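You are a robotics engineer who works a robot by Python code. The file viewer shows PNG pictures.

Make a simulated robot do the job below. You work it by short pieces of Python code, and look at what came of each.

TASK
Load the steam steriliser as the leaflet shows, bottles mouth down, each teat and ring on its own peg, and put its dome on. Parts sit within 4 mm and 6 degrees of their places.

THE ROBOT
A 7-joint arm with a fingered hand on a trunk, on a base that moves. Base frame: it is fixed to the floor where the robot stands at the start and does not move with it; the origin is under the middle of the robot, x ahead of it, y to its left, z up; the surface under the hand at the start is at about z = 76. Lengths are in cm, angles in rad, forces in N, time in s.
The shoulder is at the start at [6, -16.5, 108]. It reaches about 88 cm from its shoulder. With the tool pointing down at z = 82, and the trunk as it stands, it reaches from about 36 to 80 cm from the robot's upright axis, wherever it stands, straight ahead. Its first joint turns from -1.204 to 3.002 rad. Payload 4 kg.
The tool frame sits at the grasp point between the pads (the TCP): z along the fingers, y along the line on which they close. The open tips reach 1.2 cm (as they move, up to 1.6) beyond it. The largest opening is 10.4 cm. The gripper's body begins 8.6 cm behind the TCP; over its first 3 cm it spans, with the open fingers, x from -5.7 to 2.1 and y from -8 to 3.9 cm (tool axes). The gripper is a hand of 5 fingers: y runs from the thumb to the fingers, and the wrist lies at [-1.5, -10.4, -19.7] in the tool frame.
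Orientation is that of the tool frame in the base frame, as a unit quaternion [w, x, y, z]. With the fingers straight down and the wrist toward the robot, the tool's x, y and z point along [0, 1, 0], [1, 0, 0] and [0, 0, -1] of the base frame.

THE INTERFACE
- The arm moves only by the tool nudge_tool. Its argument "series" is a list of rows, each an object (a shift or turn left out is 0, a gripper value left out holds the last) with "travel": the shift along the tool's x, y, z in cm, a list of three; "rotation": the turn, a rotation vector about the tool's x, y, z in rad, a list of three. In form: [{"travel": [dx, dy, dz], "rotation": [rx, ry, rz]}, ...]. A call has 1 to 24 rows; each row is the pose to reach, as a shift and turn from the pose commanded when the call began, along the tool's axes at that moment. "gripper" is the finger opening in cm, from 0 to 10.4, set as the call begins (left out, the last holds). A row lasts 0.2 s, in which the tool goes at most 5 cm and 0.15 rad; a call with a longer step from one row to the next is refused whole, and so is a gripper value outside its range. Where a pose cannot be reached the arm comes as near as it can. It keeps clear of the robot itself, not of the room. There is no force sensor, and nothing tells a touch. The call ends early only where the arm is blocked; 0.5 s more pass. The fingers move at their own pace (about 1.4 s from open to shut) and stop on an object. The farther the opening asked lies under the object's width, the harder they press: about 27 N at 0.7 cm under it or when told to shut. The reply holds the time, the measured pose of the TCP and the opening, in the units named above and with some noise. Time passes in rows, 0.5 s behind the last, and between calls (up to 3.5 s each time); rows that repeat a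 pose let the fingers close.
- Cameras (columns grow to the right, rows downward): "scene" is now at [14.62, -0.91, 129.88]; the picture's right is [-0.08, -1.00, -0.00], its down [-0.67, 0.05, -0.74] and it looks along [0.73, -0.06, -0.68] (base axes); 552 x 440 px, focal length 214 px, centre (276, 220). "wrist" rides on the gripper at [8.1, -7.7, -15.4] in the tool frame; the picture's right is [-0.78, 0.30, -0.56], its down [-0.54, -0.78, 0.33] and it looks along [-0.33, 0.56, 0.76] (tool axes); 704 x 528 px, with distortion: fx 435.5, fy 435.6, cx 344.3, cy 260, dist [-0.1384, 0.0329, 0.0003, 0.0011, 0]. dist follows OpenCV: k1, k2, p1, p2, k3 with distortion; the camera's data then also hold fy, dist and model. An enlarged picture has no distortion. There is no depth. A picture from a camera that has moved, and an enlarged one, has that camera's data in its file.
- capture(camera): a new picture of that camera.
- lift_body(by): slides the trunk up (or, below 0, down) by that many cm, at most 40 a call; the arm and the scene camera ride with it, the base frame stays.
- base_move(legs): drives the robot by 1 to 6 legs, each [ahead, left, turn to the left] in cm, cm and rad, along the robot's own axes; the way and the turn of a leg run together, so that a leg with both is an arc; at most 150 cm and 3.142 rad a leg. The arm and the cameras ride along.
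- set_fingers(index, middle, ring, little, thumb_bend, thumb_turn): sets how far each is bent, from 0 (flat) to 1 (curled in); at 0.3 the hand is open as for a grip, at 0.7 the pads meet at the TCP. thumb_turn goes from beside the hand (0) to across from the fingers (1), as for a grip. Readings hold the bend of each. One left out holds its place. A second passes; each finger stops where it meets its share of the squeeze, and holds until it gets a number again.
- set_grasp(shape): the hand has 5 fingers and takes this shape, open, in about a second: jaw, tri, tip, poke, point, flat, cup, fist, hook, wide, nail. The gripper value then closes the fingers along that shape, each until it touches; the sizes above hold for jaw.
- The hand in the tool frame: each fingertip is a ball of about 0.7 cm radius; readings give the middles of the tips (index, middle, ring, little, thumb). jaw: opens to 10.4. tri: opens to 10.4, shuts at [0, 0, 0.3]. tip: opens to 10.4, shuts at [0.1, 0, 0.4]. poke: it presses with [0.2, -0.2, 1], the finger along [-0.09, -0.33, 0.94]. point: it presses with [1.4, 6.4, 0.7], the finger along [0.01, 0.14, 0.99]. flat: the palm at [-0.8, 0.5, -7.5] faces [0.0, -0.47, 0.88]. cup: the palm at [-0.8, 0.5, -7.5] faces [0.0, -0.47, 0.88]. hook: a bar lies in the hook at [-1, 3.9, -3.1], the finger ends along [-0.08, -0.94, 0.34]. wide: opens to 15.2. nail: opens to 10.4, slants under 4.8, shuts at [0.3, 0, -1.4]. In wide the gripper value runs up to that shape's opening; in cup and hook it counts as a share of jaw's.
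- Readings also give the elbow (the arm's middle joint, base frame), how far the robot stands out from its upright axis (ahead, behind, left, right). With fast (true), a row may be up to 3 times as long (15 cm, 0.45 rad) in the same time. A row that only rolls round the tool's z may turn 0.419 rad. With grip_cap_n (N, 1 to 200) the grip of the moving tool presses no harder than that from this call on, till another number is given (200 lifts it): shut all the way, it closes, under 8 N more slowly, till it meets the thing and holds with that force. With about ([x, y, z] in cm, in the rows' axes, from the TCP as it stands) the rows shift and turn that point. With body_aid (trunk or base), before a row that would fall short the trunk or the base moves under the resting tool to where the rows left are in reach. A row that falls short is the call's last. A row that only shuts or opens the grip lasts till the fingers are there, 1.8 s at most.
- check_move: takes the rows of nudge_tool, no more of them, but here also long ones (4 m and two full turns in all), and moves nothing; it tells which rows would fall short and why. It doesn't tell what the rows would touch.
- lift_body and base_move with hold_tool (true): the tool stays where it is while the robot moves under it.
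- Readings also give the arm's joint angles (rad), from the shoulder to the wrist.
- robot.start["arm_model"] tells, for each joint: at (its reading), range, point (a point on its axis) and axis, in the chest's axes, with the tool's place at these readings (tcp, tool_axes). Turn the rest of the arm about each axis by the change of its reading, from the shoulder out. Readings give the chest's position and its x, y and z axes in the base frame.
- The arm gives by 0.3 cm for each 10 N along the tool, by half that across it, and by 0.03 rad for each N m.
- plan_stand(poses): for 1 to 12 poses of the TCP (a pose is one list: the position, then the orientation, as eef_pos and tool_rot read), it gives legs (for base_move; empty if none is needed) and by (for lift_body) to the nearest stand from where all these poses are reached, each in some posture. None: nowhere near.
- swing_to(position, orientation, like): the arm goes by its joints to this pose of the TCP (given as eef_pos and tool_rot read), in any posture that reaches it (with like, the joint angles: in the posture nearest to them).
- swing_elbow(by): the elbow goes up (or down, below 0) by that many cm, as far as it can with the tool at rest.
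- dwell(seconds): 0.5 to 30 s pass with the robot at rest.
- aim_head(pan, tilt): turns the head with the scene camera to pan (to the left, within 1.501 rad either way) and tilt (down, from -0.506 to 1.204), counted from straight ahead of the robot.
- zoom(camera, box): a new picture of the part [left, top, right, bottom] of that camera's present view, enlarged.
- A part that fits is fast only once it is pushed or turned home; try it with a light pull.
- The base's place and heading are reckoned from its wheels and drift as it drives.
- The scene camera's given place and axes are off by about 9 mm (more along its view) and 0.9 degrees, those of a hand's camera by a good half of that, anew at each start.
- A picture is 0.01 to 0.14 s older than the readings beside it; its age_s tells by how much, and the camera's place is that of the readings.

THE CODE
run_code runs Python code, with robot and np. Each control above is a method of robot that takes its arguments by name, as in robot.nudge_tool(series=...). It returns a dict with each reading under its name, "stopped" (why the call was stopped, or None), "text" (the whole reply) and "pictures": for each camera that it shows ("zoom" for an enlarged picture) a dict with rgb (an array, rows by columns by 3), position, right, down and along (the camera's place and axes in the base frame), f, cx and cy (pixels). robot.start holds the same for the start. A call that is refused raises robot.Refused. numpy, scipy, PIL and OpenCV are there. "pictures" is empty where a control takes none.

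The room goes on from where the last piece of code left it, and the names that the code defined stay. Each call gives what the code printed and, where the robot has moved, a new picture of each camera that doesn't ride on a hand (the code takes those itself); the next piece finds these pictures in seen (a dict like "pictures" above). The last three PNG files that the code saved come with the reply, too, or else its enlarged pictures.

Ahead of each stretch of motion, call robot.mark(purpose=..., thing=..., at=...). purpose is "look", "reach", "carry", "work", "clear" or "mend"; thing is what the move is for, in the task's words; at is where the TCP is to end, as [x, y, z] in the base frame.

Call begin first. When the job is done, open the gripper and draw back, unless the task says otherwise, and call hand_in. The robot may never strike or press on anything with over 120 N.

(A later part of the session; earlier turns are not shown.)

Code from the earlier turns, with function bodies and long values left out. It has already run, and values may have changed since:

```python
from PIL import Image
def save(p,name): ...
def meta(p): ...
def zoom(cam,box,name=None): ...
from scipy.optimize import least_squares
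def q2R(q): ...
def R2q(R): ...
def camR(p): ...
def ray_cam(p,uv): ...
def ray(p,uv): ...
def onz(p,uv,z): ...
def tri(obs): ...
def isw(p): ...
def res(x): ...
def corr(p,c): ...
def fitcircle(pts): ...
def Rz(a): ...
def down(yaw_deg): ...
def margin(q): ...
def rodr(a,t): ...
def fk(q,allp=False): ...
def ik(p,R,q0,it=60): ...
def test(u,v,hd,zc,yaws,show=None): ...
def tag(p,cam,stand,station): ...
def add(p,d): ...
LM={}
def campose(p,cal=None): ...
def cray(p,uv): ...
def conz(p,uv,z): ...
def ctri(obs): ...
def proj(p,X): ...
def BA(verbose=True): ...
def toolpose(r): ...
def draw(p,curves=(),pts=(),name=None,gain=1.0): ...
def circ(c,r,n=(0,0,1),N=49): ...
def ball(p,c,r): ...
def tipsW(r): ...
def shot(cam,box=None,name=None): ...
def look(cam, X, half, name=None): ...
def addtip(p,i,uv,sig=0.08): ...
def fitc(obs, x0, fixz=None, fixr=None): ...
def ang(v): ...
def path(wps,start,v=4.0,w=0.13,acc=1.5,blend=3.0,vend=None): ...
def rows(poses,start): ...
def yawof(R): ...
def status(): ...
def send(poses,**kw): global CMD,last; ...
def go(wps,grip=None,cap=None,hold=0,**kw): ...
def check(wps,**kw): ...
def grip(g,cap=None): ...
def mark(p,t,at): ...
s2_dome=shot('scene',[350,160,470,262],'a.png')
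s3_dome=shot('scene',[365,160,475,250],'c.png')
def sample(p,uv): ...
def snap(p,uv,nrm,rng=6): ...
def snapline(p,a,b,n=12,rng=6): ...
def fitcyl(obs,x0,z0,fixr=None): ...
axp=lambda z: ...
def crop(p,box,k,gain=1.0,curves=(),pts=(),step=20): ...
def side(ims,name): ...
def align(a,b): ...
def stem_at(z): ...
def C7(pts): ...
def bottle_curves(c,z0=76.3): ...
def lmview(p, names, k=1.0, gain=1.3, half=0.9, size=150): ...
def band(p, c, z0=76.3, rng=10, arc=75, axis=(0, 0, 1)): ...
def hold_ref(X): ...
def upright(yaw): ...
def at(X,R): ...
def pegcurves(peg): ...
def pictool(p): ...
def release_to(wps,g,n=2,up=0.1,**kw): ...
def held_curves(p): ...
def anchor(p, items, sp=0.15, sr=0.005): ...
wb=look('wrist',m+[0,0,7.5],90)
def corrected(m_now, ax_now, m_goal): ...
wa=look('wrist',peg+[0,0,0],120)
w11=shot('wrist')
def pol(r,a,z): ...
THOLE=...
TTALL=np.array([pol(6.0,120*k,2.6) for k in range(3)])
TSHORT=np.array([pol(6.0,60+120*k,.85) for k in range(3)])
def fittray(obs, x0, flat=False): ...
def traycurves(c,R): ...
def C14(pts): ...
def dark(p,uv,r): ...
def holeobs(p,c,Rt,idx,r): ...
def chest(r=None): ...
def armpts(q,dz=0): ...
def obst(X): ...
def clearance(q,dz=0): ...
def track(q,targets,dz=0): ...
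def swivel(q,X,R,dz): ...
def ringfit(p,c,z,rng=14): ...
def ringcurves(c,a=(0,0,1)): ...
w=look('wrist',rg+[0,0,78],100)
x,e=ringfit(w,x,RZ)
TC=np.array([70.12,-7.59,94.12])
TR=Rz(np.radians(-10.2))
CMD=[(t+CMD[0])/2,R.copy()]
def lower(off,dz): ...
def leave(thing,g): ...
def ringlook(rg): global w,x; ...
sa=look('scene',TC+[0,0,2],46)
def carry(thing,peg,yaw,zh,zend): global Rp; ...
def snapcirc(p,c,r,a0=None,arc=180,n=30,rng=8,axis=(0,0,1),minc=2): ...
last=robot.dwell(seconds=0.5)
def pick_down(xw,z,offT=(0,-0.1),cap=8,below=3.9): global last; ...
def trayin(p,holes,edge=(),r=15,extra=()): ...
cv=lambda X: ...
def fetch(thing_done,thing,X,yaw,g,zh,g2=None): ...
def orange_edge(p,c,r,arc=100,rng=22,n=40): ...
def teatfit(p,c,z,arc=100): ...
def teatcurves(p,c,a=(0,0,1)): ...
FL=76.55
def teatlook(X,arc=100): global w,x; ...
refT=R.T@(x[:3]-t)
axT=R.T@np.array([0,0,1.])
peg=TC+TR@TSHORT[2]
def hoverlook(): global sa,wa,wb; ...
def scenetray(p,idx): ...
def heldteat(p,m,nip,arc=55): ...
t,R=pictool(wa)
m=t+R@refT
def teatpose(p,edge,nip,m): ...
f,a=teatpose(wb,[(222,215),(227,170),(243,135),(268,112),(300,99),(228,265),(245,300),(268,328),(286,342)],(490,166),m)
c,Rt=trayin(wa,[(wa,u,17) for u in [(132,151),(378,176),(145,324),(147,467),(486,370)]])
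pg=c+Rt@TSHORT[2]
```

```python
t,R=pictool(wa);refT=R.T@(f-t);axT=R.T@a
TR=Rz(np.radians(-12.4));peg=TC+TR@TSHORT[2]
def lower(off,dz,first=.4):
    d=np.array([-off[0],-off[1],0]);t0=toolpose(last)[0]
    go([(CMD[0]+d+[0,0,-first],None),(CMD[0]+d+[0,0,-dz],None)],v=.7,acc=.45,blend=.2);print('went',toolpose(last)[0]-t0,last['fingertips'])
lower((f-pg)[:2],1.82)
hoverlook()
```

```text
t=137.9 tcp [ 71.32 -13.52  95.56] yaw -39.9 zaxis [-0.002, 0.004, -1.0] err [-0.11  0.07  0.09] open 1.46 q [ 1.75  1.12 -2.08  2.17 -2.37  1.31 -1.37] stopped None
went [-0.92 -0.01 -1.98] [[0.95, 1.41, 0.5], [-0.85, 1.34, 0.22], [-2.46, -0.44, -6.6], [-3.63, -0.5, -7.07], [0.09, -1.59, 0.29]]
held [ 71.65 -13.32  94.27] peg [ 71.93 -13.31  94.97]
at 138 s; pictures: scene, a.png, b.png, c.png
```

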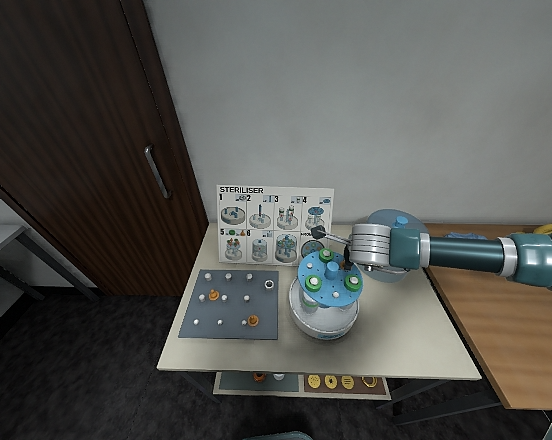

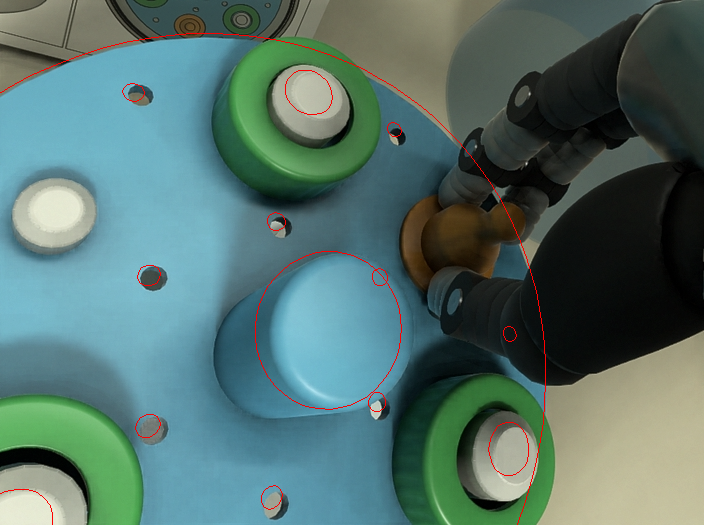

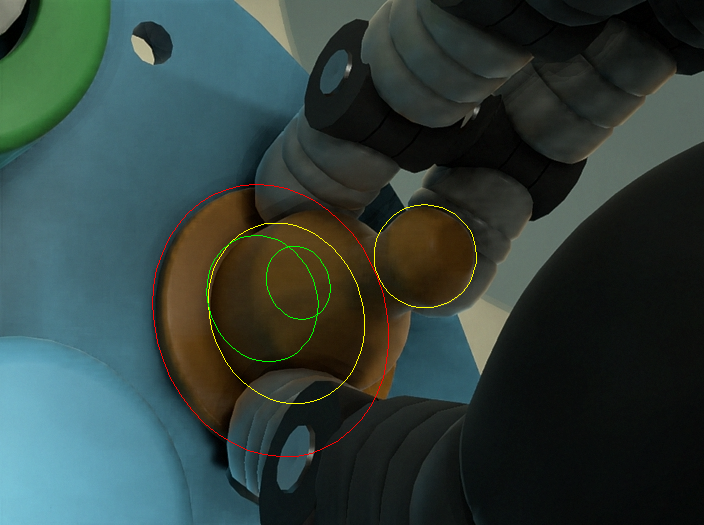

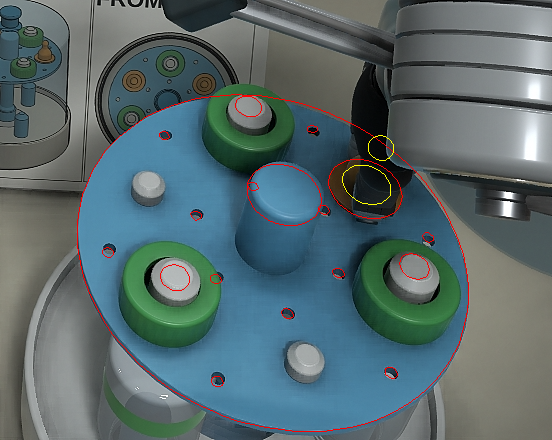

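```python
c,Rt=trayin(wa,[(wa,u,18) for u in [(140,95),(397,136),(280,226),(153,278),(151,430),(275,503)]])
t,R=pictool(wa);print('teat-peg',t+R@refT-(c+Rt@TSHORT[2]))
X=LM['teatB'].copy()
fetch('teat','teat',X,-28,3.2,81.5,3.8)
teatlook(X)
```

```text
tray [ 69.99  -7.64  94.24 -12.88] [0.17 0.29] 7.44 [-0.6 -0.9 27.5  0.3 -1.4  7.4  0.9  0.6 -0.6  0.   0.3 -3.6]
teat-peg [-0.1   0.06 -0.79]
t=140.3 tcp [ 71.41 -13.62  98.9 ] yaw -39.9 zaxis [-0.002, 0.004, -1.0] err [-0.02 -0.03 -0.07] open 3.24 q [ 1.81  1.14 -2.03  2.19 -2.29  1.36 -1.43] stopped None
clear 7.0 margin 0.36
every row is in reach

t=143.8 tcp [70.93 14.94 81.74] yaw -28.0 zaxis [-0.006, -0.001, -1.0] err [-0.03 -0.15  0.24] open 3.76 q [ 1.39  0.23 -2.14  1.92 -2.51  1.49 -0.83] stopped None
elbow [61.81, -9.25, 117.27]
[70.92 15.09 76.55  1.7 ] 0.024 40 tool [70.91 15.   81.65] teat in tool [ 0.11 -0.    5.1 ]
at 144 s; pictures: scene, a.png
```

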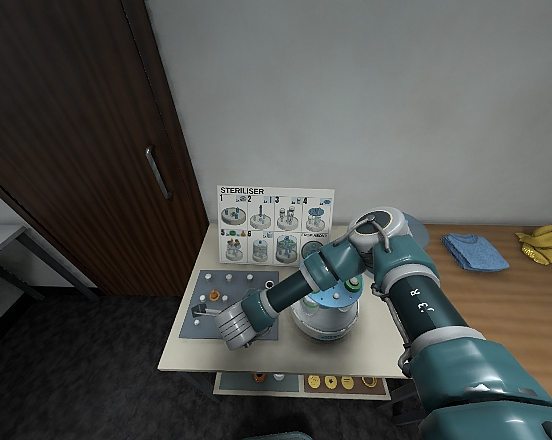

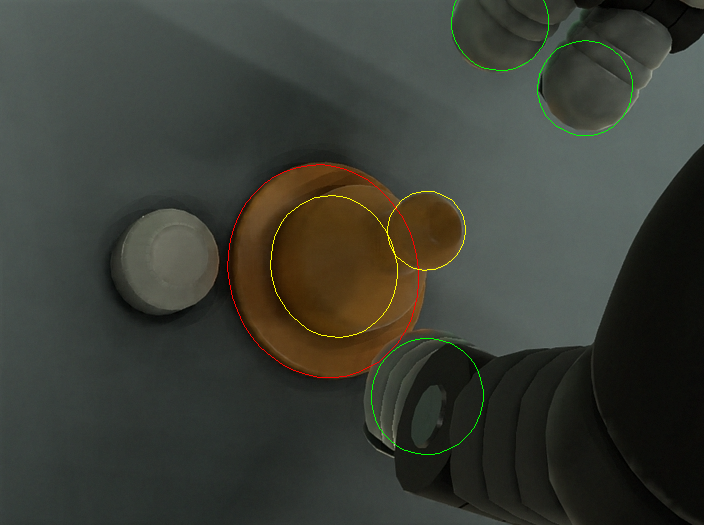

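```python
pick_down(x,77.93,offT=(0.1,0.1),cap=8,below=2.0)
teatlook(x,arc=55);Image.open('a.png').save('d.png')
t,R=pictool(w);refT=R.T@(x[:3]-t);axT=R.T@np.array([0,0,1.]);refT[2]=(t[2]+last['eef_pos'][2])/2-FL
assert 1.2<last['opening']<2.0 and np.linalg.norm(refT[:2])<.6
refT[:2]=(refT[:2]+[0.2,0.1])/2
TR=Rz(np.radians(-12.9));peg=TC+TR@TSHORT[0];print(peg)
carry('teat',peg,-30,95.9,94.3)
print(last['fingertips'])
hoverlook()
```

```text
t=145.1 tcp [70.97 15.09 77.76] yaw -28.0 zaxis [-0.006, -0.001, -1.0] err [ 0.13 -0.05  0.03] open 3.77 q [ 1.32  0.2  -2.18  1.83 -2.57  1.44 -0.82] stopped None
t=145.8 tcp [70.95 15.08 77.79] yaw -28.0 zaxis [-0.009, -0.001, -1.0] err [ 0.11 -0.06  0.06] open 2.33 q [ 1.32  0.2  -2.18  1.83 -2.57  1.44 -0.82] stopped None
tips [[0.96, 1.85, 0.37], [-0.86, 1.81, 0.37], [-2.56, -0.73, -5.51], [-3.61, -0.8, -6.24], [-0.03, -2.03, 0.26]]
t=146.4 tcp [71.03 15.14 78.01] yaw -28.0 zaxis [0.001, -0.002, -1.0] err [0.19 0.   0.28] open 1.58 q [ 1.32  0.2  -2.18  1.83 -2.57  1.45 -0.82] stopped None
[70.9  15.16 76.55  1.7 ] 0.011 31 tool [71.06 15.03 77.89] teat in tool [ 0.04 -0.2   1.34]
[74.2  -3.19 94.97]
clear 4.7 margin 0.35
every row is in reach
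fingerti
t=150.0 tcp [74.19 -3.38 97.24] yaw -30.2 zaxis [-0.01, -0.006, -1.0] err [-0.   -0.06 -0.06] open 1.25 q [ 1.73  0.85 -2.    2.16 -2.31  1.38 -1.33] stopped None
[[0.82, 1.32, 0.34], [-0.9, 1.7, 0.47], [-2.48, -0.54, -6.62], [-3.72, -0.55, -7.08], [0.12, -1.74, 0.39]]
held [74.18 -3.25 95.63] peg [74.2  -3.19 94.97]
at 150 s; pictures: scene, a.png, b.png, c.png
```

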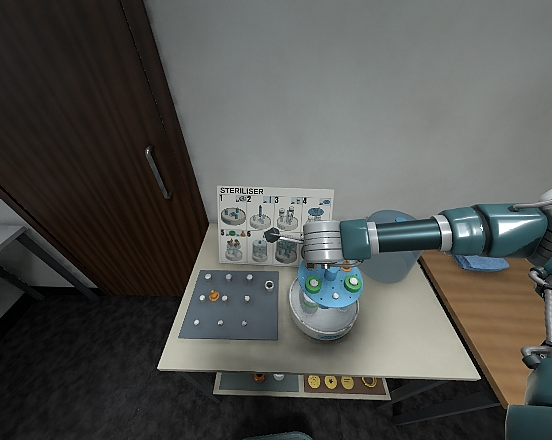

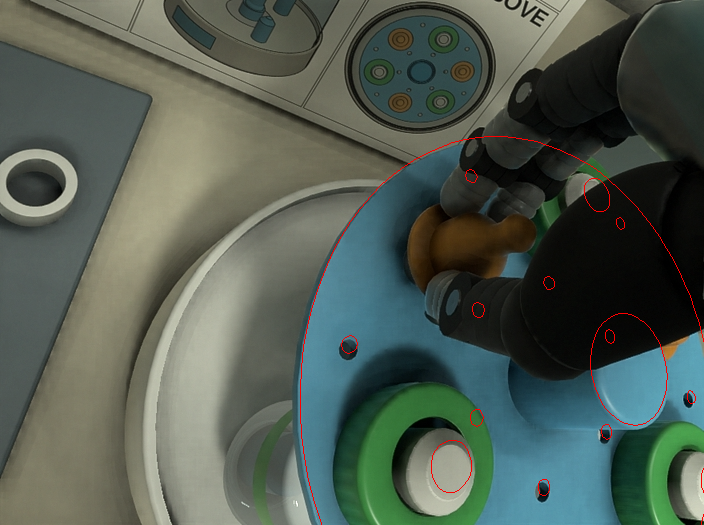

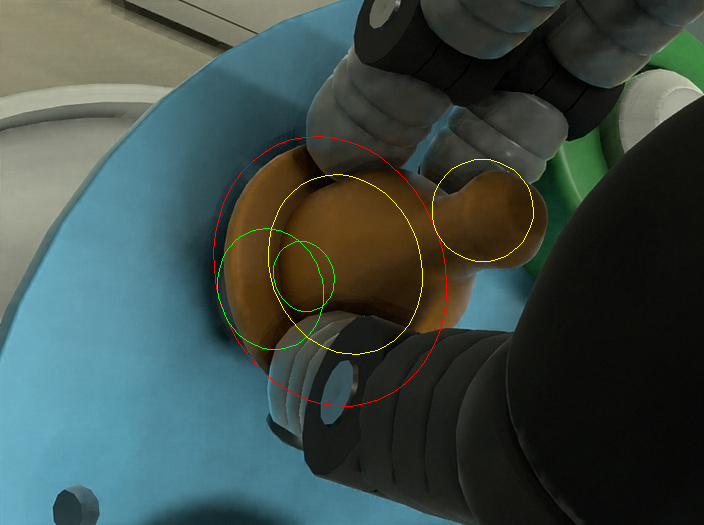

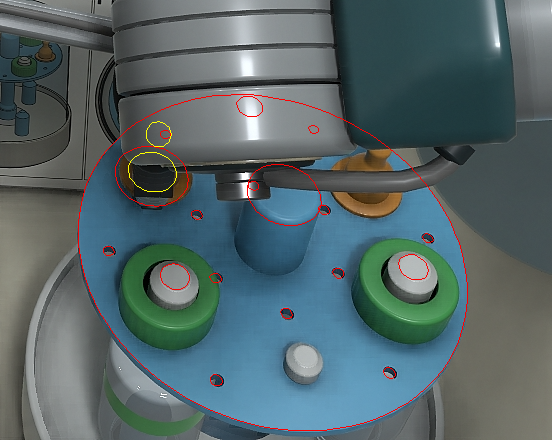

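```python
t,R=pictool(wa);m=t+R@refT
f,a=teatpose(wb,[(224,255),(229,210),(247,177),(275,155),(300,147),(228,300),(243,340),(262,366),(270,374)],(497,219),m)
c,Rt=trayin(wa,[(wa,(348,350),14),(wa,(542,492),13),(wa,(689,400),11),(wa,(603,436),8)],edge=[(wb,[(330,5),(270,27),(200,70)])]);pg=c+Rt@TSHORT[0]
print('peg',pg,'offset',f-pg)
scenetray(sa,[1,2,3,4,8,9,10])
draw(wb,teatcurves(wb,f,a)+[(circ(pg,.45),'lime'),(circ(pg-[0,0,.85],.75),'lime')]+traycurves(c,Rt),name='b.png',gain=1.6)
```

```text
teat [74.13 -3.36 95.59] tilt [-0.06 -1.95] 0.88
tray [ 69.99  -7.53  94.02 -12.79] [ 0.55 -0.12] 0.62 [-0.7 -0.   0.1 -0.1  0.   0.5  0.5 -0.8]
peg [74.07 -3.14 94.92] offset [ 0.06 -0.22  0.68]
scene tray [ 70.17  -7.62  93.89 -12.36] [2.09 0.67] 2.18
at 150 s; pictures: b.png
```

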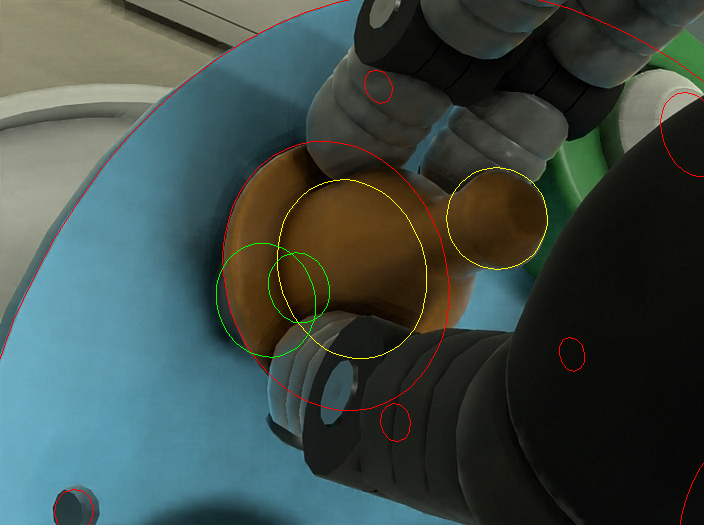

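```python
t,R=pictool(wa);refT=R.T@(f-t);axT=R.T@a
lower((f-pg)[:2]+[.03,-.03],1.45,first=.15)
hoverlook()
```

```text
t=151.1 tcp [73.98 -3.02 95.53] yaw -30.0 zaxis [-0.009, -0.008, -1.0] err [-0.12  0.05 -0.32] open 1.43 q [ 1.69  0.84 -2.01  2.15 -2.36  1.37 -1.3 ] stopped None
went [-0.21  0.36 -1.71] [[0.81, 1.26, 0.41], [-0.77, 1.65, 0.5], [-2.63, -0.47, -6.56], [-3.72, -0.55, -7.08], [0.0, -1.79, 0.33]]
held [74.07 -3.01 94.24] peg [74.2  -3.19 94.97]
at 151 s; pictures: scene, a.png, b.png, c.png
```

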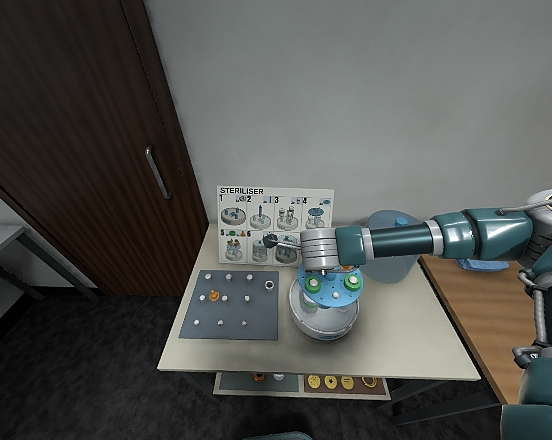

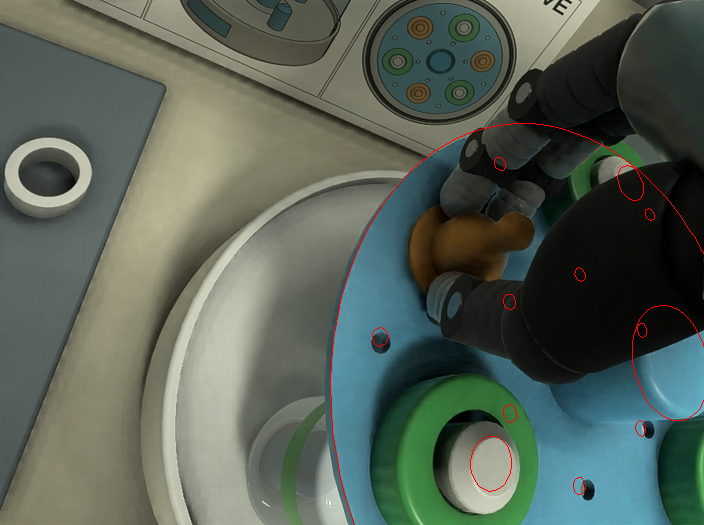

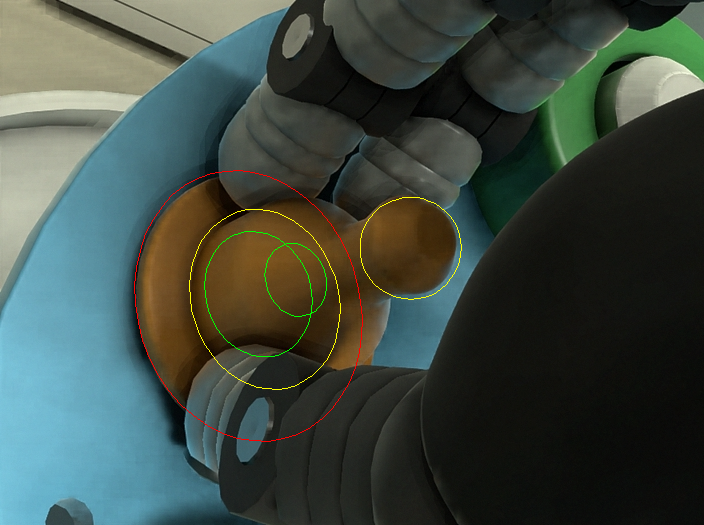

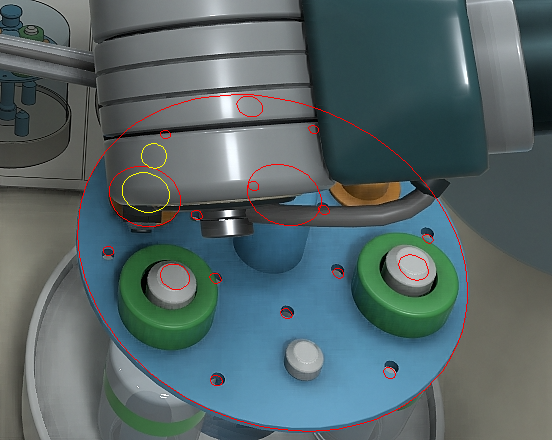

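```python
X=LM['teatA'].copy()
fetch('teat','teat',X,-32,3.2,81.5,3.8)
teatlook(X)
sa=look('scene',TC+[0,0,2],46);draw(sa,traycurves(TC,TR),name='b.png')
```

```text
t=153.8 tcp [73.94 -3.   99.35] yaw -30.1 zaxis [-0.011, -0.009, -1.0] err [-0.16  0.07 -0.  ] open 3.01 q [ 1.79  0.85 -1.99  2.19 -2.25  1.4  -1.34] stopped None
clear 7.5 margin 0.23
every row is in reach

t=157.2 tcp [82.85 26.44 81.3 ] yaw -31.6 zaxis [-0.007, 0.001, -1.0] err [ 0.02 -0.06 -0.2 ] open 3.47 q [ 1.15 -0.09 -1.75  1.25 -2.57  1.5  -1.24] stopped None
elbow [61.44, 2.24, 109.77]
[82.97 26.39 76.55  1.7 ] 0.03 38 tool [82.94 26.46 81.17] teat in tool [-0.01  0.09  4.62]
at 157 s; pictures: scene, a.png, b.png
```

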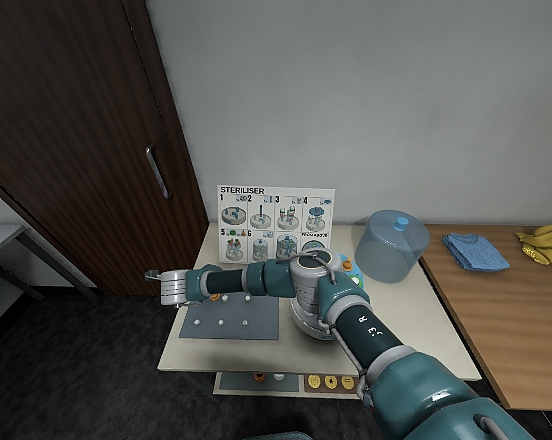

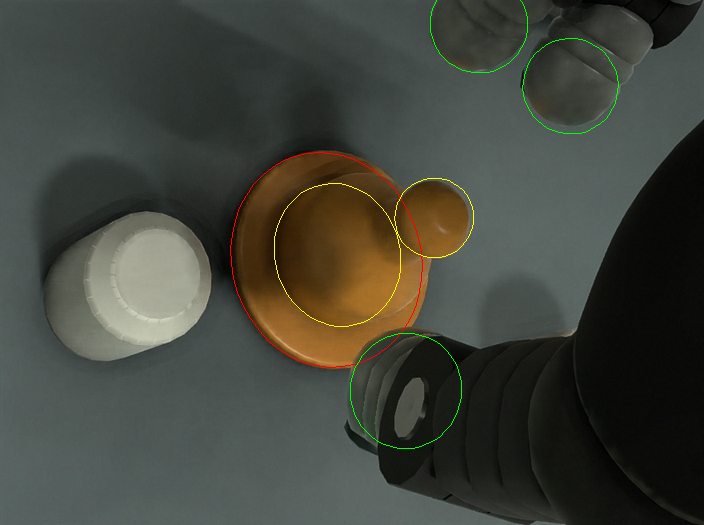

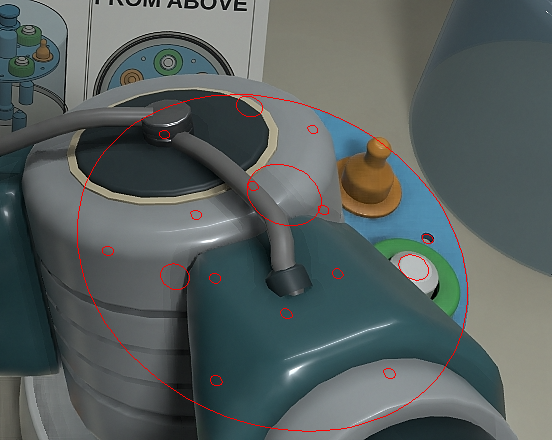

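```python
pick_down(x,77.93,offT=(0.1,0.1),cap=8,below=2.0)
teatlook(x,arc=55);Image.open('a.png').save('d.png')
t,R=pictool(w);refT=R.T@(x[:3]-t);axT=R.T@np.array([0,0,1.]);refT[2]=(t[2]+last['eef_pos'][2])/2-FL
assert 1.2<last['opening']<2.0 and np.linalg.norm(refT[:2])<.6
refT[:2]=(refT[:2]+[0.1,0.0])/2
peg=TC+TR@TSHORT[1];print(peg)
carry('teat',peg,-85,96.0,94.3)
print(last['fingertips'])
hoverlook()
```

```text
t=158.5 tcp [82.62 26.33 77.91] yaw -31.6 zaxis [-0.007, 0.001, -1.0] err [-0.11 -0.06 -0.28] open 3.47 q [ 1.06 -0.1  -1.74  1.18 -2.65  1.46 -1.26] stopped None
t=159.6 tcp [82.65 26.25 78.01] yaw -31.6 zaxis [-0.004, -0.0, -1.0] err [-0.08 -0.14 -0.18] open 1.59 q [ 1.06 -0.1  -1.74  1.18 -2.65  1.46 -1.26] stopped None
tips [[0.83, 1.42, 0.42], [-0.88, 1.88, 0.42], [-2.45, -0.72, -5.63], [-3.73, -0.83, -6.22], [0.0, -1.77, 0.39]]
[82.74 26.4  76.55  1.7 ] 0.004 34 tool [82.65 26.26 78.  ] teat in tool [0.17 0.01 1.45]
[64.27 -6.25 94.97]
clear 4.9 margin 0.07
every row is in reach
fingerti
t=164.3 tcp [64.08 -5.93 97.32] yaw -85.3 zaxis [-0.004, 0.008, -1.0] err [-0.06  0.33 -0.13] open 1.54 q [ 1.84  0.74 -2.13  2.26 -1.86  1.76 -0.32] stopped None
[[0.83, 1.42, 0.42], [-0.88, 1.4, 0.32], [-2.51, -0.45, -6.52], [-3.7, -0.64, -6.99], [0.0, -1.51, 0.31]]
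held [64.12 -6.   95.82] peg [64.27 -6.25 94.97]
at 164 s; pictures: scene, a.png, b.png, c.png
```

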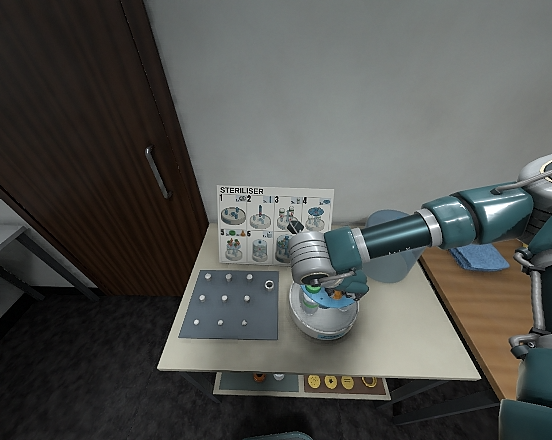

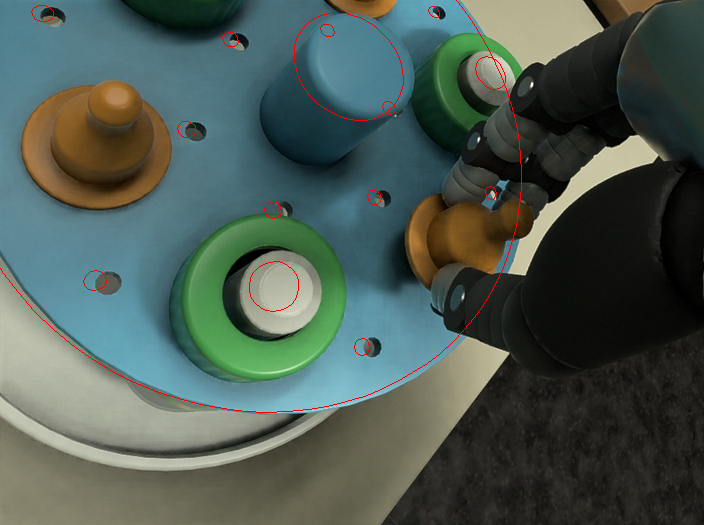

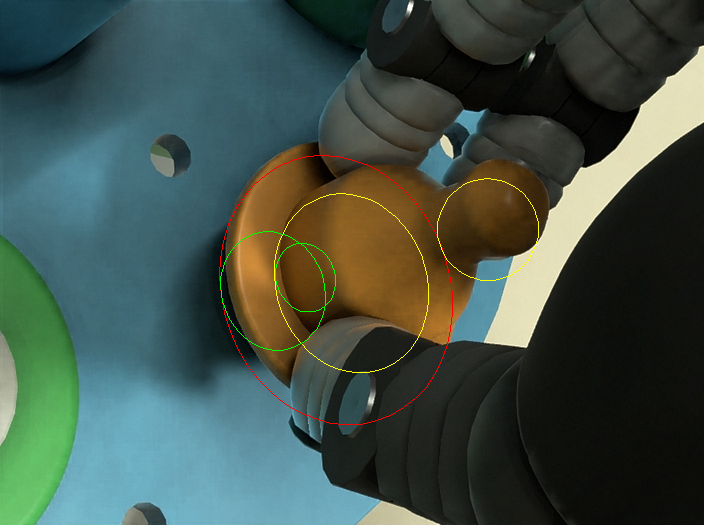

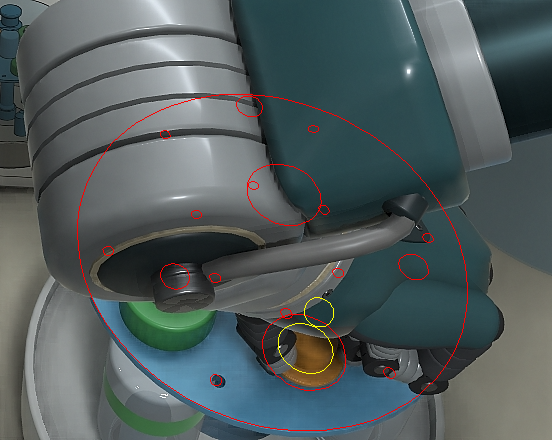

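```python
t,R=pictool(wa);m=t+R@refT
f,a=teatpose(wb,[(226,245),(233,200),(255,165),(285,147),(315,142),(231,295),(250,340),(272,370),(289,386)],(499,207),m)
c,Rt=trayin(wa,[(wb,(170,156),26),(wa,(108,283),17),(wa,(195,131),15),(wa,(371,347),14),(wa,(239,41),13),(wa,(52,17),15)]);pg=c+Rt@TSHORT[1]
print('peg',pg,'offset',f-pg)
draw(wb,teatcurves(wb,f,a)+[(circ(pg,.45),'lime'),(circ(pg-[0,0,.85],.75),'lime')]+traycurves(c,Rt),name='b.png',gain=1.6)
draw(wa,traycurves(c,Rt)+[circ(c+Rt@(X*[1,1,0]+[0,0,.15]),1.7) for X in TSHORT]+[circ(c+Rt@(X*[1,1,0]+[0,0,1.8]),1.22) for X in TTALL],name='a.png',gain=1.3)
```

```text
teat [64.21 -6.21 95.78] tilt [-2.48 -3.19] 0.8
tray [ 69.91  -7.7   94.18 -12.48] [-0.02  0.01] 1.16 [-1.1 -1.5 -0.6  0.2  1.4 -0.1  0.1 -0.1  2.8  2.4 -0.7 -0.1]
peg [64.05 -6.4  95.03] offset [0.15 0.19 0.75]
at 164 s; pictures: b.png, a.png
```

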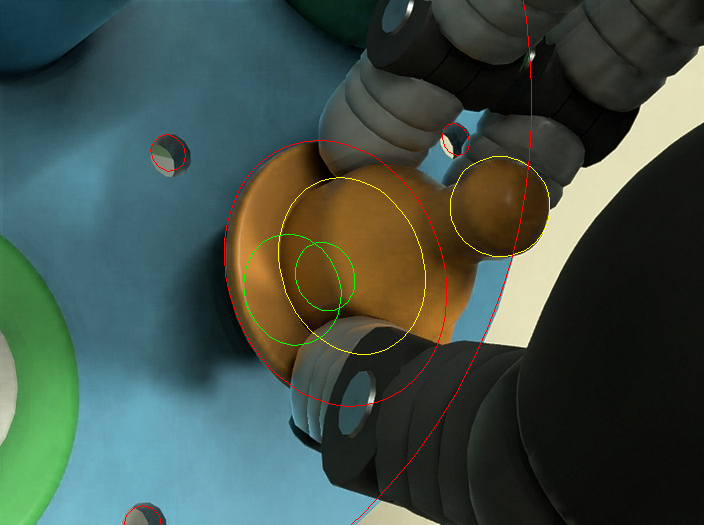

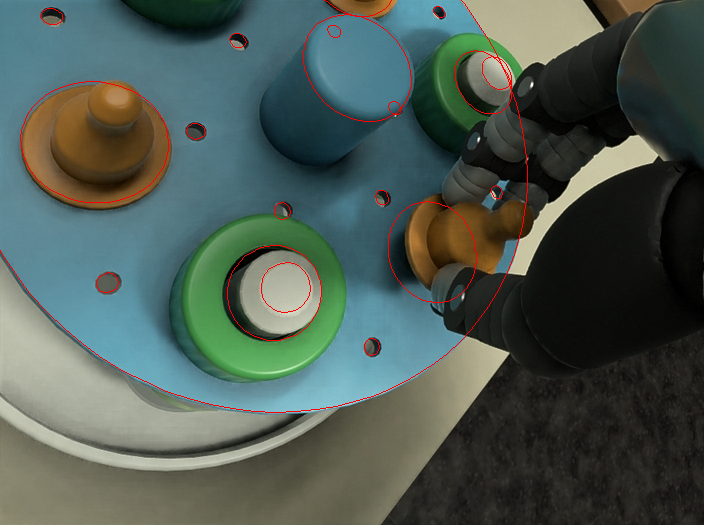

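```python
t,R=pictool(wa);refT=R.T@(f-t);axT=R.T@a
fc_=CMD[0]+(f-t)   # the flange in commanded terms
g=fc_-np.r_[(f-pg)[:2],0]+[0,-.04,0]
p1,R1=corrected(fc_,a,g-[0,0,.1]);p2,_=corrected(fc_,a,g-[0,0,1.38])
t0=toolpose(last)[0]
go([(p1,R1),(p2,R1)],v=.7,w=.04,acc=.45,blend=.2);print(toolpose(last)[0]-t0,last['fingertips'])
hoverlook()
```

```text
t=165.7 tcp [63.88 -6.35 96.02] yaw -85.2 zaxis [-0.05, -0.05, -0.997] err [-0.18  0.06 -0.05] open 1.3 q [ 1.81  0.69 -2.15  2.22 -1.85  1.79 -0.33] stopped None
[-0.2  -0.42 -1.3 ] [[0.85, 1.47, 0.53], [-0.91, 1.58, 0.45], [-2.52, -0.58, -6.32], [-3.74, -0.78, -6.77], [0.0, -1.51, 0.31]]
held [63.92 -6.67 94.43] peg [64.27 -6.25 94.97]
at 166 s; pictures: scene, a.png, b.png, c.png
```

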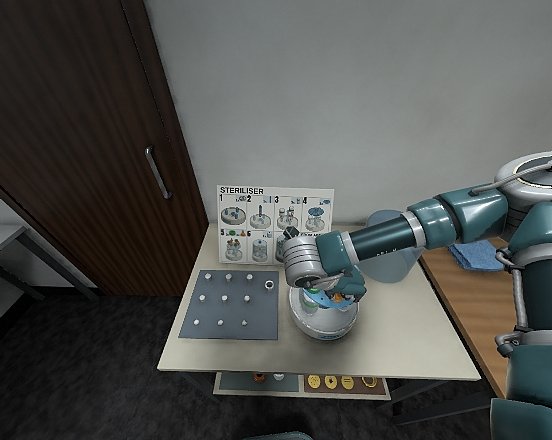

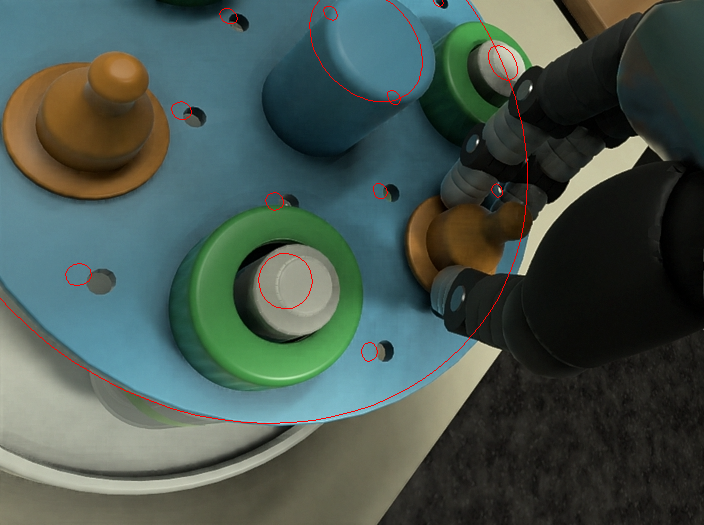

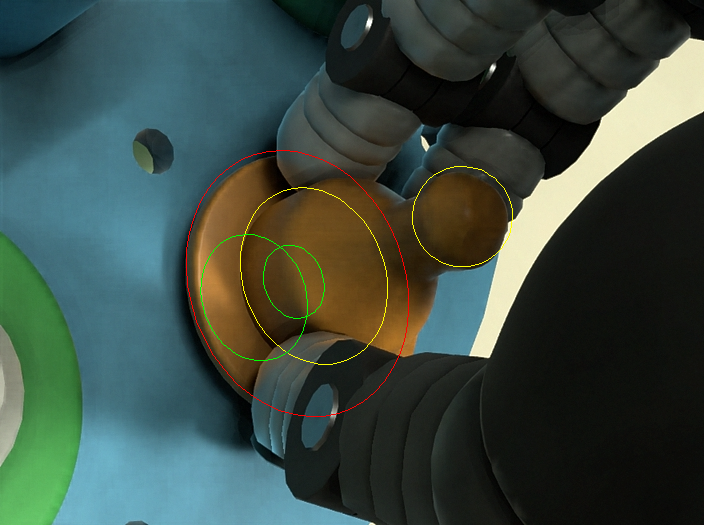

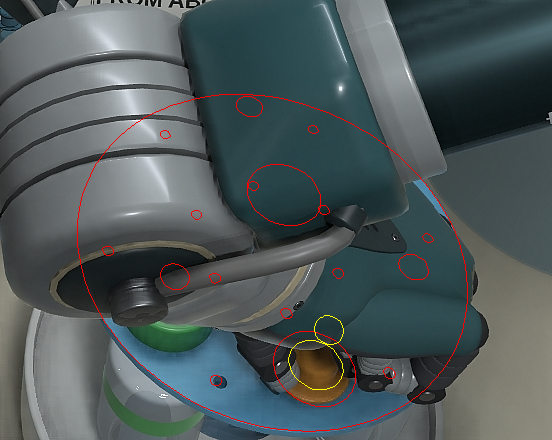

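```python
c,Rt=trayin(wa,[(wb,(153,151),27),(wa,(101,281),18),(wa,(195,117),15),(wa,(384,351),14)])
t,R=pictool(wa);f2,a2=teatpose(wb,[(189,262),(196,215),(218,178),(248,160),(272,156),(195,312),(213,358),(235,388),(251,402)],(460,220),t+R@refT)
print('teat-peg',f2-(c+Rt@(TSHORT[1]*[1,1,0])))
sd=shot('scene',[345,200,440,290]);draw(sd,name='a.png',gain=1.3)
crop(s3_dome,(220,50,380,170),6,1.3).save('b.png')
draw(w11,name='c.png',gain=1.5)
```

```text
tray [ 69.82  -7.75  94.07 -11.78] [0.03 0.09] 0.78 [-0.9 -0.9 -0.4  0.2  2.1  0.   0.2  0.3]
teat [63.89 -6.63 94.44] tilt [0.96 0.24] 1.13
teat-peg [-0.05 -0.1   0.35]
at 166 s; pictures: a.png, b.png, c.png
```

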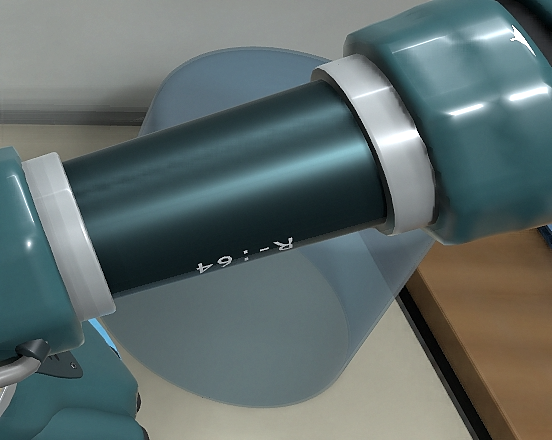

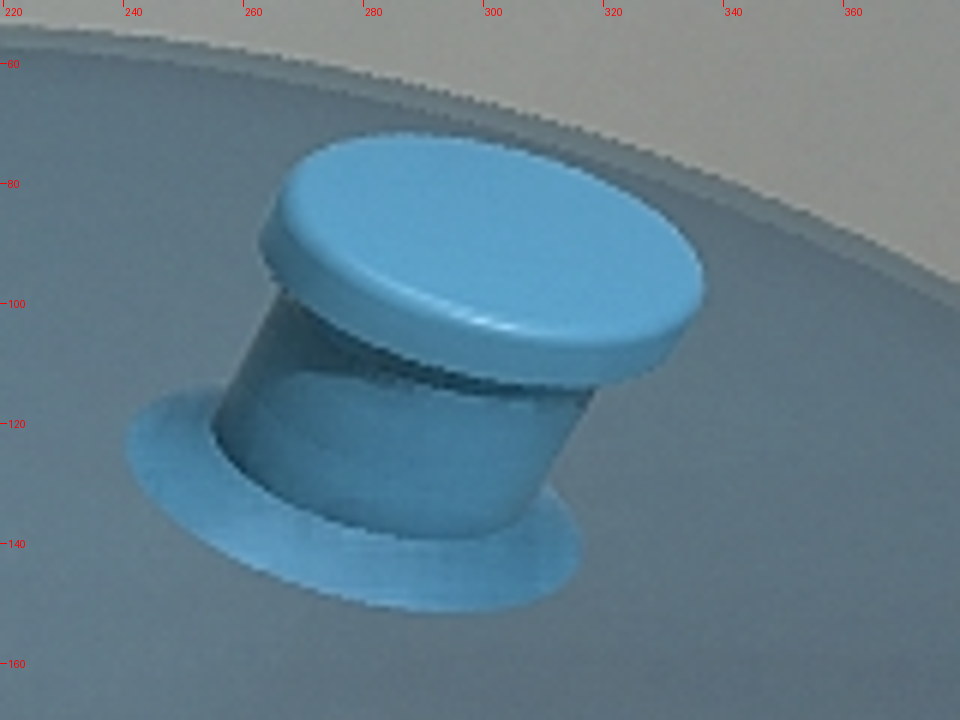

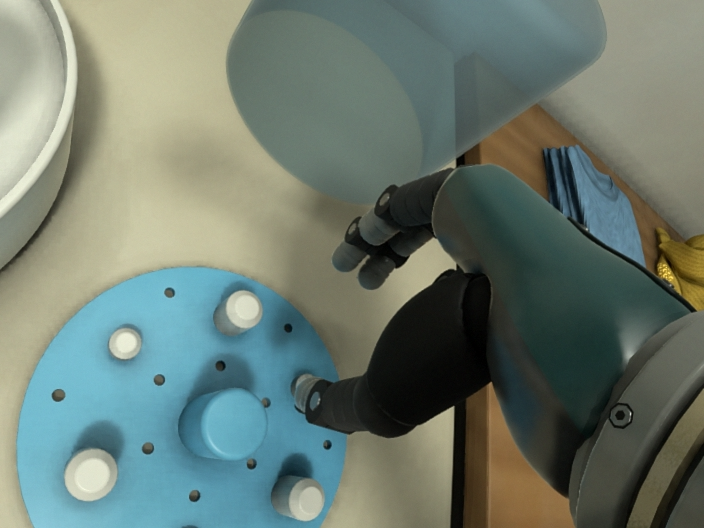

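```python
ZT=75.87
ob=[(s2_dome,[(82,290),(105,342),(160,387),(230,411),(290,413),(340,395)]),(sd,[(120,350),(160,380),(210,401),(260,407),(300,402),(330,385)]),(w11,[(226,70),(238,110),(262,150),(300,183),(345,202),(233,35)])]
print('dome rim',fitc(ob,[80.6,-37.9,ZT,10.1],fixz=ZT),fitc(ob,[80.6,-37.9,ZT,10.1]))
dc=fitc(ob,[80.6,-37.9,ZT,10.1],fixz=ZT)[0]
def C3(pts): return [(x/6+220-.5,y/6+50-.5) for x,y in pts]
def zfor(p,pts):
    best=None
    for z in np.arange(93,100,.05):
        x,e=fitc([(p,pts)],[dc[0],dc[1],z,1.6],fixz=z);d=np.linalg.norm(x[:2]-dc[:2])
        if best is None or d<best[0]: best=(d,x)
    return best
print('cap top',zfor(s3_dome,C3([(283,200),(330,146),(420,132),(540,155),(650,205),(704,275),(660,328),(560,345),(440,315),(330,260)])))
print('cap bottom',zfor(s3_dome,C3([(260,245),(310,305),(400,355),(500,383),(590,388),(660,365)])))
print('shaft foot',zfor(s3_dome,C3([(214,425),(250,478),(330,522),(420,540),(490,535),(530,510)])))
print('flange',zfor(s3_dome,C3([(126,435),(160,505),(260,570),(400,608),(500,610),(570,580),(583,545),(170,395)])))
for y in (-60,-45,-30):
    Rd=down(y)
    print(y);check([(np.array([66,-8,104]),None),(np.array([dc[0],dc[1],104]),Rd),(np.array([dc[0],dc[1],96.5]),Rd),(np.array([dc[0],dc[1],122]),Rd),(np.array([70.1,-7.6,122]),Rd),(np.array([70.1,-7.6,102]),Rd)],v=12,w=.4,acc=12)
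```

```text
dome rim (array([ 80.78, -37.71,  75.87,   9.9 ]), 0.124) (array([ 80.97, -37.9 ,  75.67,   9.98]), 0.122)
cap top (np.float64(0.01981120419699109), array([ 80.78, -37.69,  98.  ,   1.8 ]))
cap bottom (np.float64(0.03891819627301142), array([ 80.79, -37.75,  97.45,   1.77]))
shaft foot (np.float64(0.04527177161106875), array([ 80.75, -37.68,  95.5 ,   1.38]))
flange (np.float64(0.03456864842300275), array([ 80.76, -37.68,  95.1 ,   1.98]))
-60
11 every row is in reach
fingertips at the last pose, as now bent (base frame): [[71.5, -8.3, 101.4], [69.9, -9.2, 101.5], [67.5, -8.1, 108.2], [66.4, -8.6, 108.7], [69.2, -6.1, 101.6]]
-45
11 every row is in reach
fingertips at the last pose, as now bent (base frame): [[71.6, -7.9, 101.4], [70.3, -9.1, 101.5], [67.7, -8.8, 108.2], [66.8, -9.5, 108.7], [68.9, -6.4, 101.6]]
-30
11 every row is in reach
fingertips at the last pose, as now bent (base frame): [[71.7, -7.4, 101.4], [70.8, -9.0, 101.5], [68.1, -9.3, 108.2], [67.5, -10.3, 108.7], [68.6, -6.7, 101.6]]
at 166 s; pictures: scene
```

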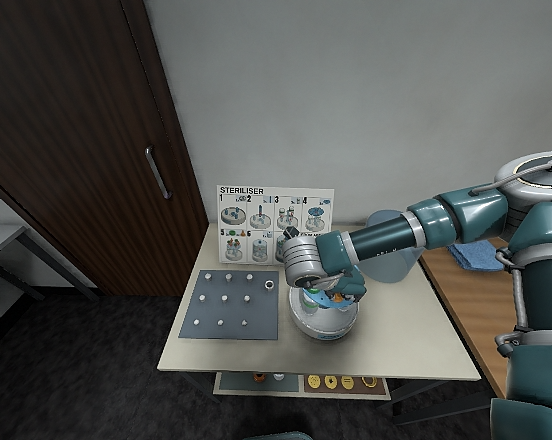

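```python
DC=np.array([80.78,-37.7,0]);Rb=down(-60)
p0,R0=CMD[0].copy(),CMD[1].copy()
mark('clear','teat',p0+[0,0,3.5])
send([(p0+[0,0,.03],R0),(p0+[0,0,.1],R0),(p0+[0,0,.6],R0),(p0+[0,0,1.8],R0),(p0+[0,0,3.5],R0)],gripper=3.2)
CMD[0]=(CMD[0]+toolpose(last)[0])/2
wp=[(np.array([p0[0],p0[1],104]),None),(DC+[0,0,104],Rb),(DC+[0,0,100],Rb)]
check(wp,v=4.2,acc=1.2,blend=3)
mark('reach','dome',DC+[0,0,96.7])
go(wp,v=4.2,acc=1.2,blend=3,grip=5.5)
def knobcurves(c,a=(0,0,1)):
    a=np.array(a,float);return [circ(c,1.72,a),(circ(c-.55*a,1.8,a),'yellow'),(circ(c-2.6*a,1.38,a),'yellow'),(circ(c-2.85*a,1.98,a),'yellow')]
w=look('wrist',DC+[0,0,97],100);t,R=pictool(w);T=t+np.array(last['fingertips'])@R.T;print(t)
draw(w,knobcurves(DC+[0,0,98])+[(ball(w,u,.7),'lime') for u in T[[0,1,4]]],name='a.png',gain=1.4)
sf=look('scene',TC+[0,0,2],46);cS,RS=scenetray(sf,[0,1,2,3,4,5,8,10])
draw(sf,traycurves(cS,RS)+[circ(cS+RS@(X*[1,1,0]+[0,0,.15]),1.7) for X in TSHORT]+[circ(cS+RS@(X*[1,1,0]+[0,0,1.8]),1.22) for X in TTALL]).resize((1104,880),Image.BICUBIC).save('b.png')
sg=look('scene',[70,-7.6,86],52,'c.png')
```

```text
t=168.0 tcp [63.97 -6.05 99.47] yaw -85.1 zaxis [-0.05, -0.05, -0.997] err [-0.09  0.36 -0.1 ] open 3.15 q [ 1.88  0.7  -2.1   2.24 -1.78  1.84 -0.36] stopped None
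14 every row is in reach
fingertips at the last pose, as now bent (base frame): [[82.3, -39.4, 99.5], [80.8, -40.2, 99.5], [77.9, -38.4, 105.4], [76.9, -38.9, 106.1], [79.3, -35.7, 99.6]]
t=171.2 tcp [ 80.58 -37.59  99.73] yaw -60.5 zaxis [-0.001, -0.002, -1.0] err [-0.2   0.11 -0.27] open 5.28 q [ 1.84  1.06 -2.12  1.37 -2.04  1.09 -1.77] stopped None
[ 80.36 -37.72  99.81]
scene tray [ 70.16  -7.66  93.96 -11.66] [ 0.83 -0.25] 1.89
at 171 s; pictures: scene, a.png, b.png, c.png
```

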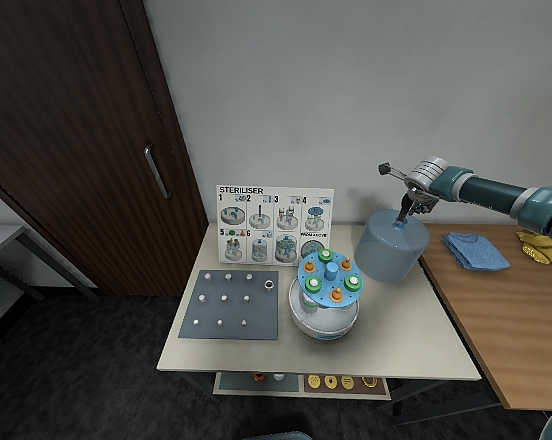

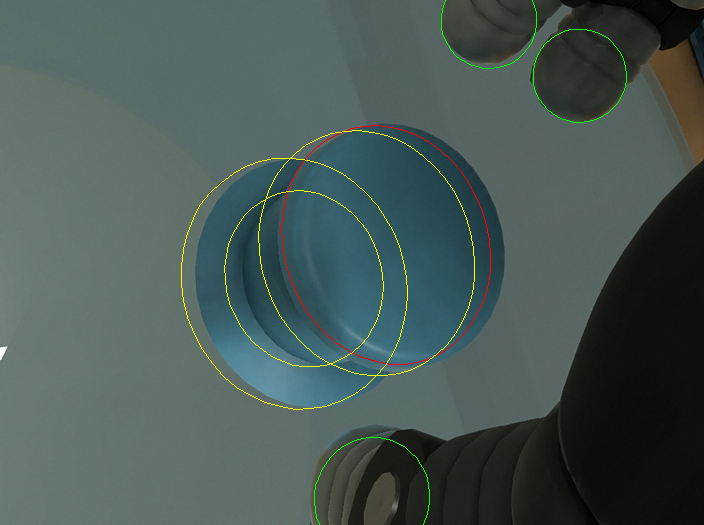

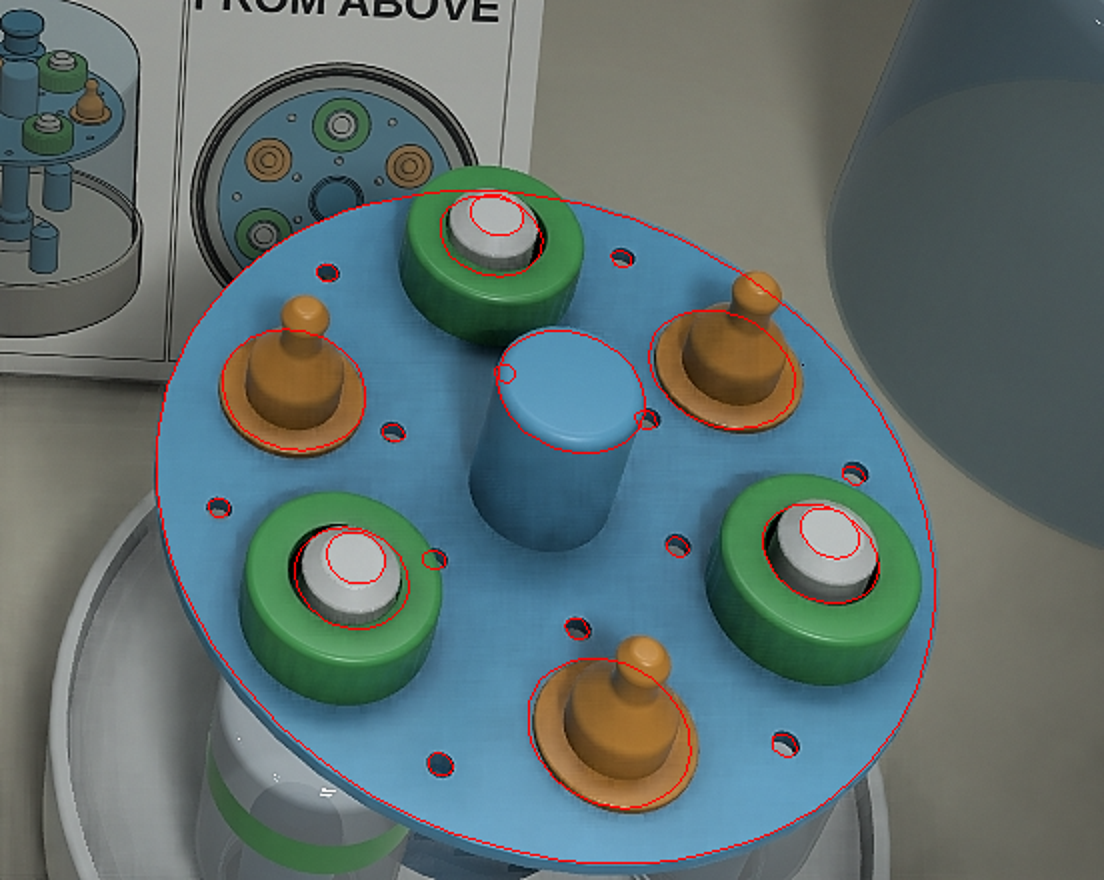

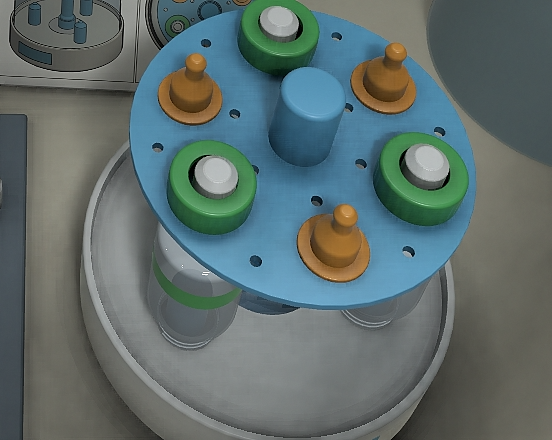

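```python
sk=look('scene',DC+[0,0,96],46);crop(sk,(200,150,360,290),5,1.3,knobcurves(DC+[0,0,98])+[(ball(sk,u,.7),'lime') for u in T[[0,1,4]]]).save('a.png')
fl=[(195,275),(203,225),(225,185),(262,162),(210,335),(245,385),(300,407),(350,400),(380,378)]
for z in (95.1,95.3,95.5): print(z,fitc([(w,fl)],[80.8,-37.7,z,2],fixz=z),fitc([(w,[(330,140),(380,124),(440,138),(485,185),(504,255),(495,315),(460,355)])],[80.8,-37.7,z,2],fixz=z+2.8))
```

```text
95.1 (array([ 80.7 , -37.93,  95.1 ,   1.99]), 0.025) (array([ 80.66, -37.92,  97.9 ,   1.81]), 0.014)
95.3 (array([ 80.72, -37.82,  95.3 ,   1.97]), 0.025) (array([ 80.68, -37.79,  98.1 ,   1.79]), 0.014)
95.5 (array([ 80.74, -37.7 ,  95.5 ,   1.95]), 0.024) (array([ 80.71, -37.66,  98.3 ,   1.77]), 0.014)
at 171 s; pictures: a.png
```

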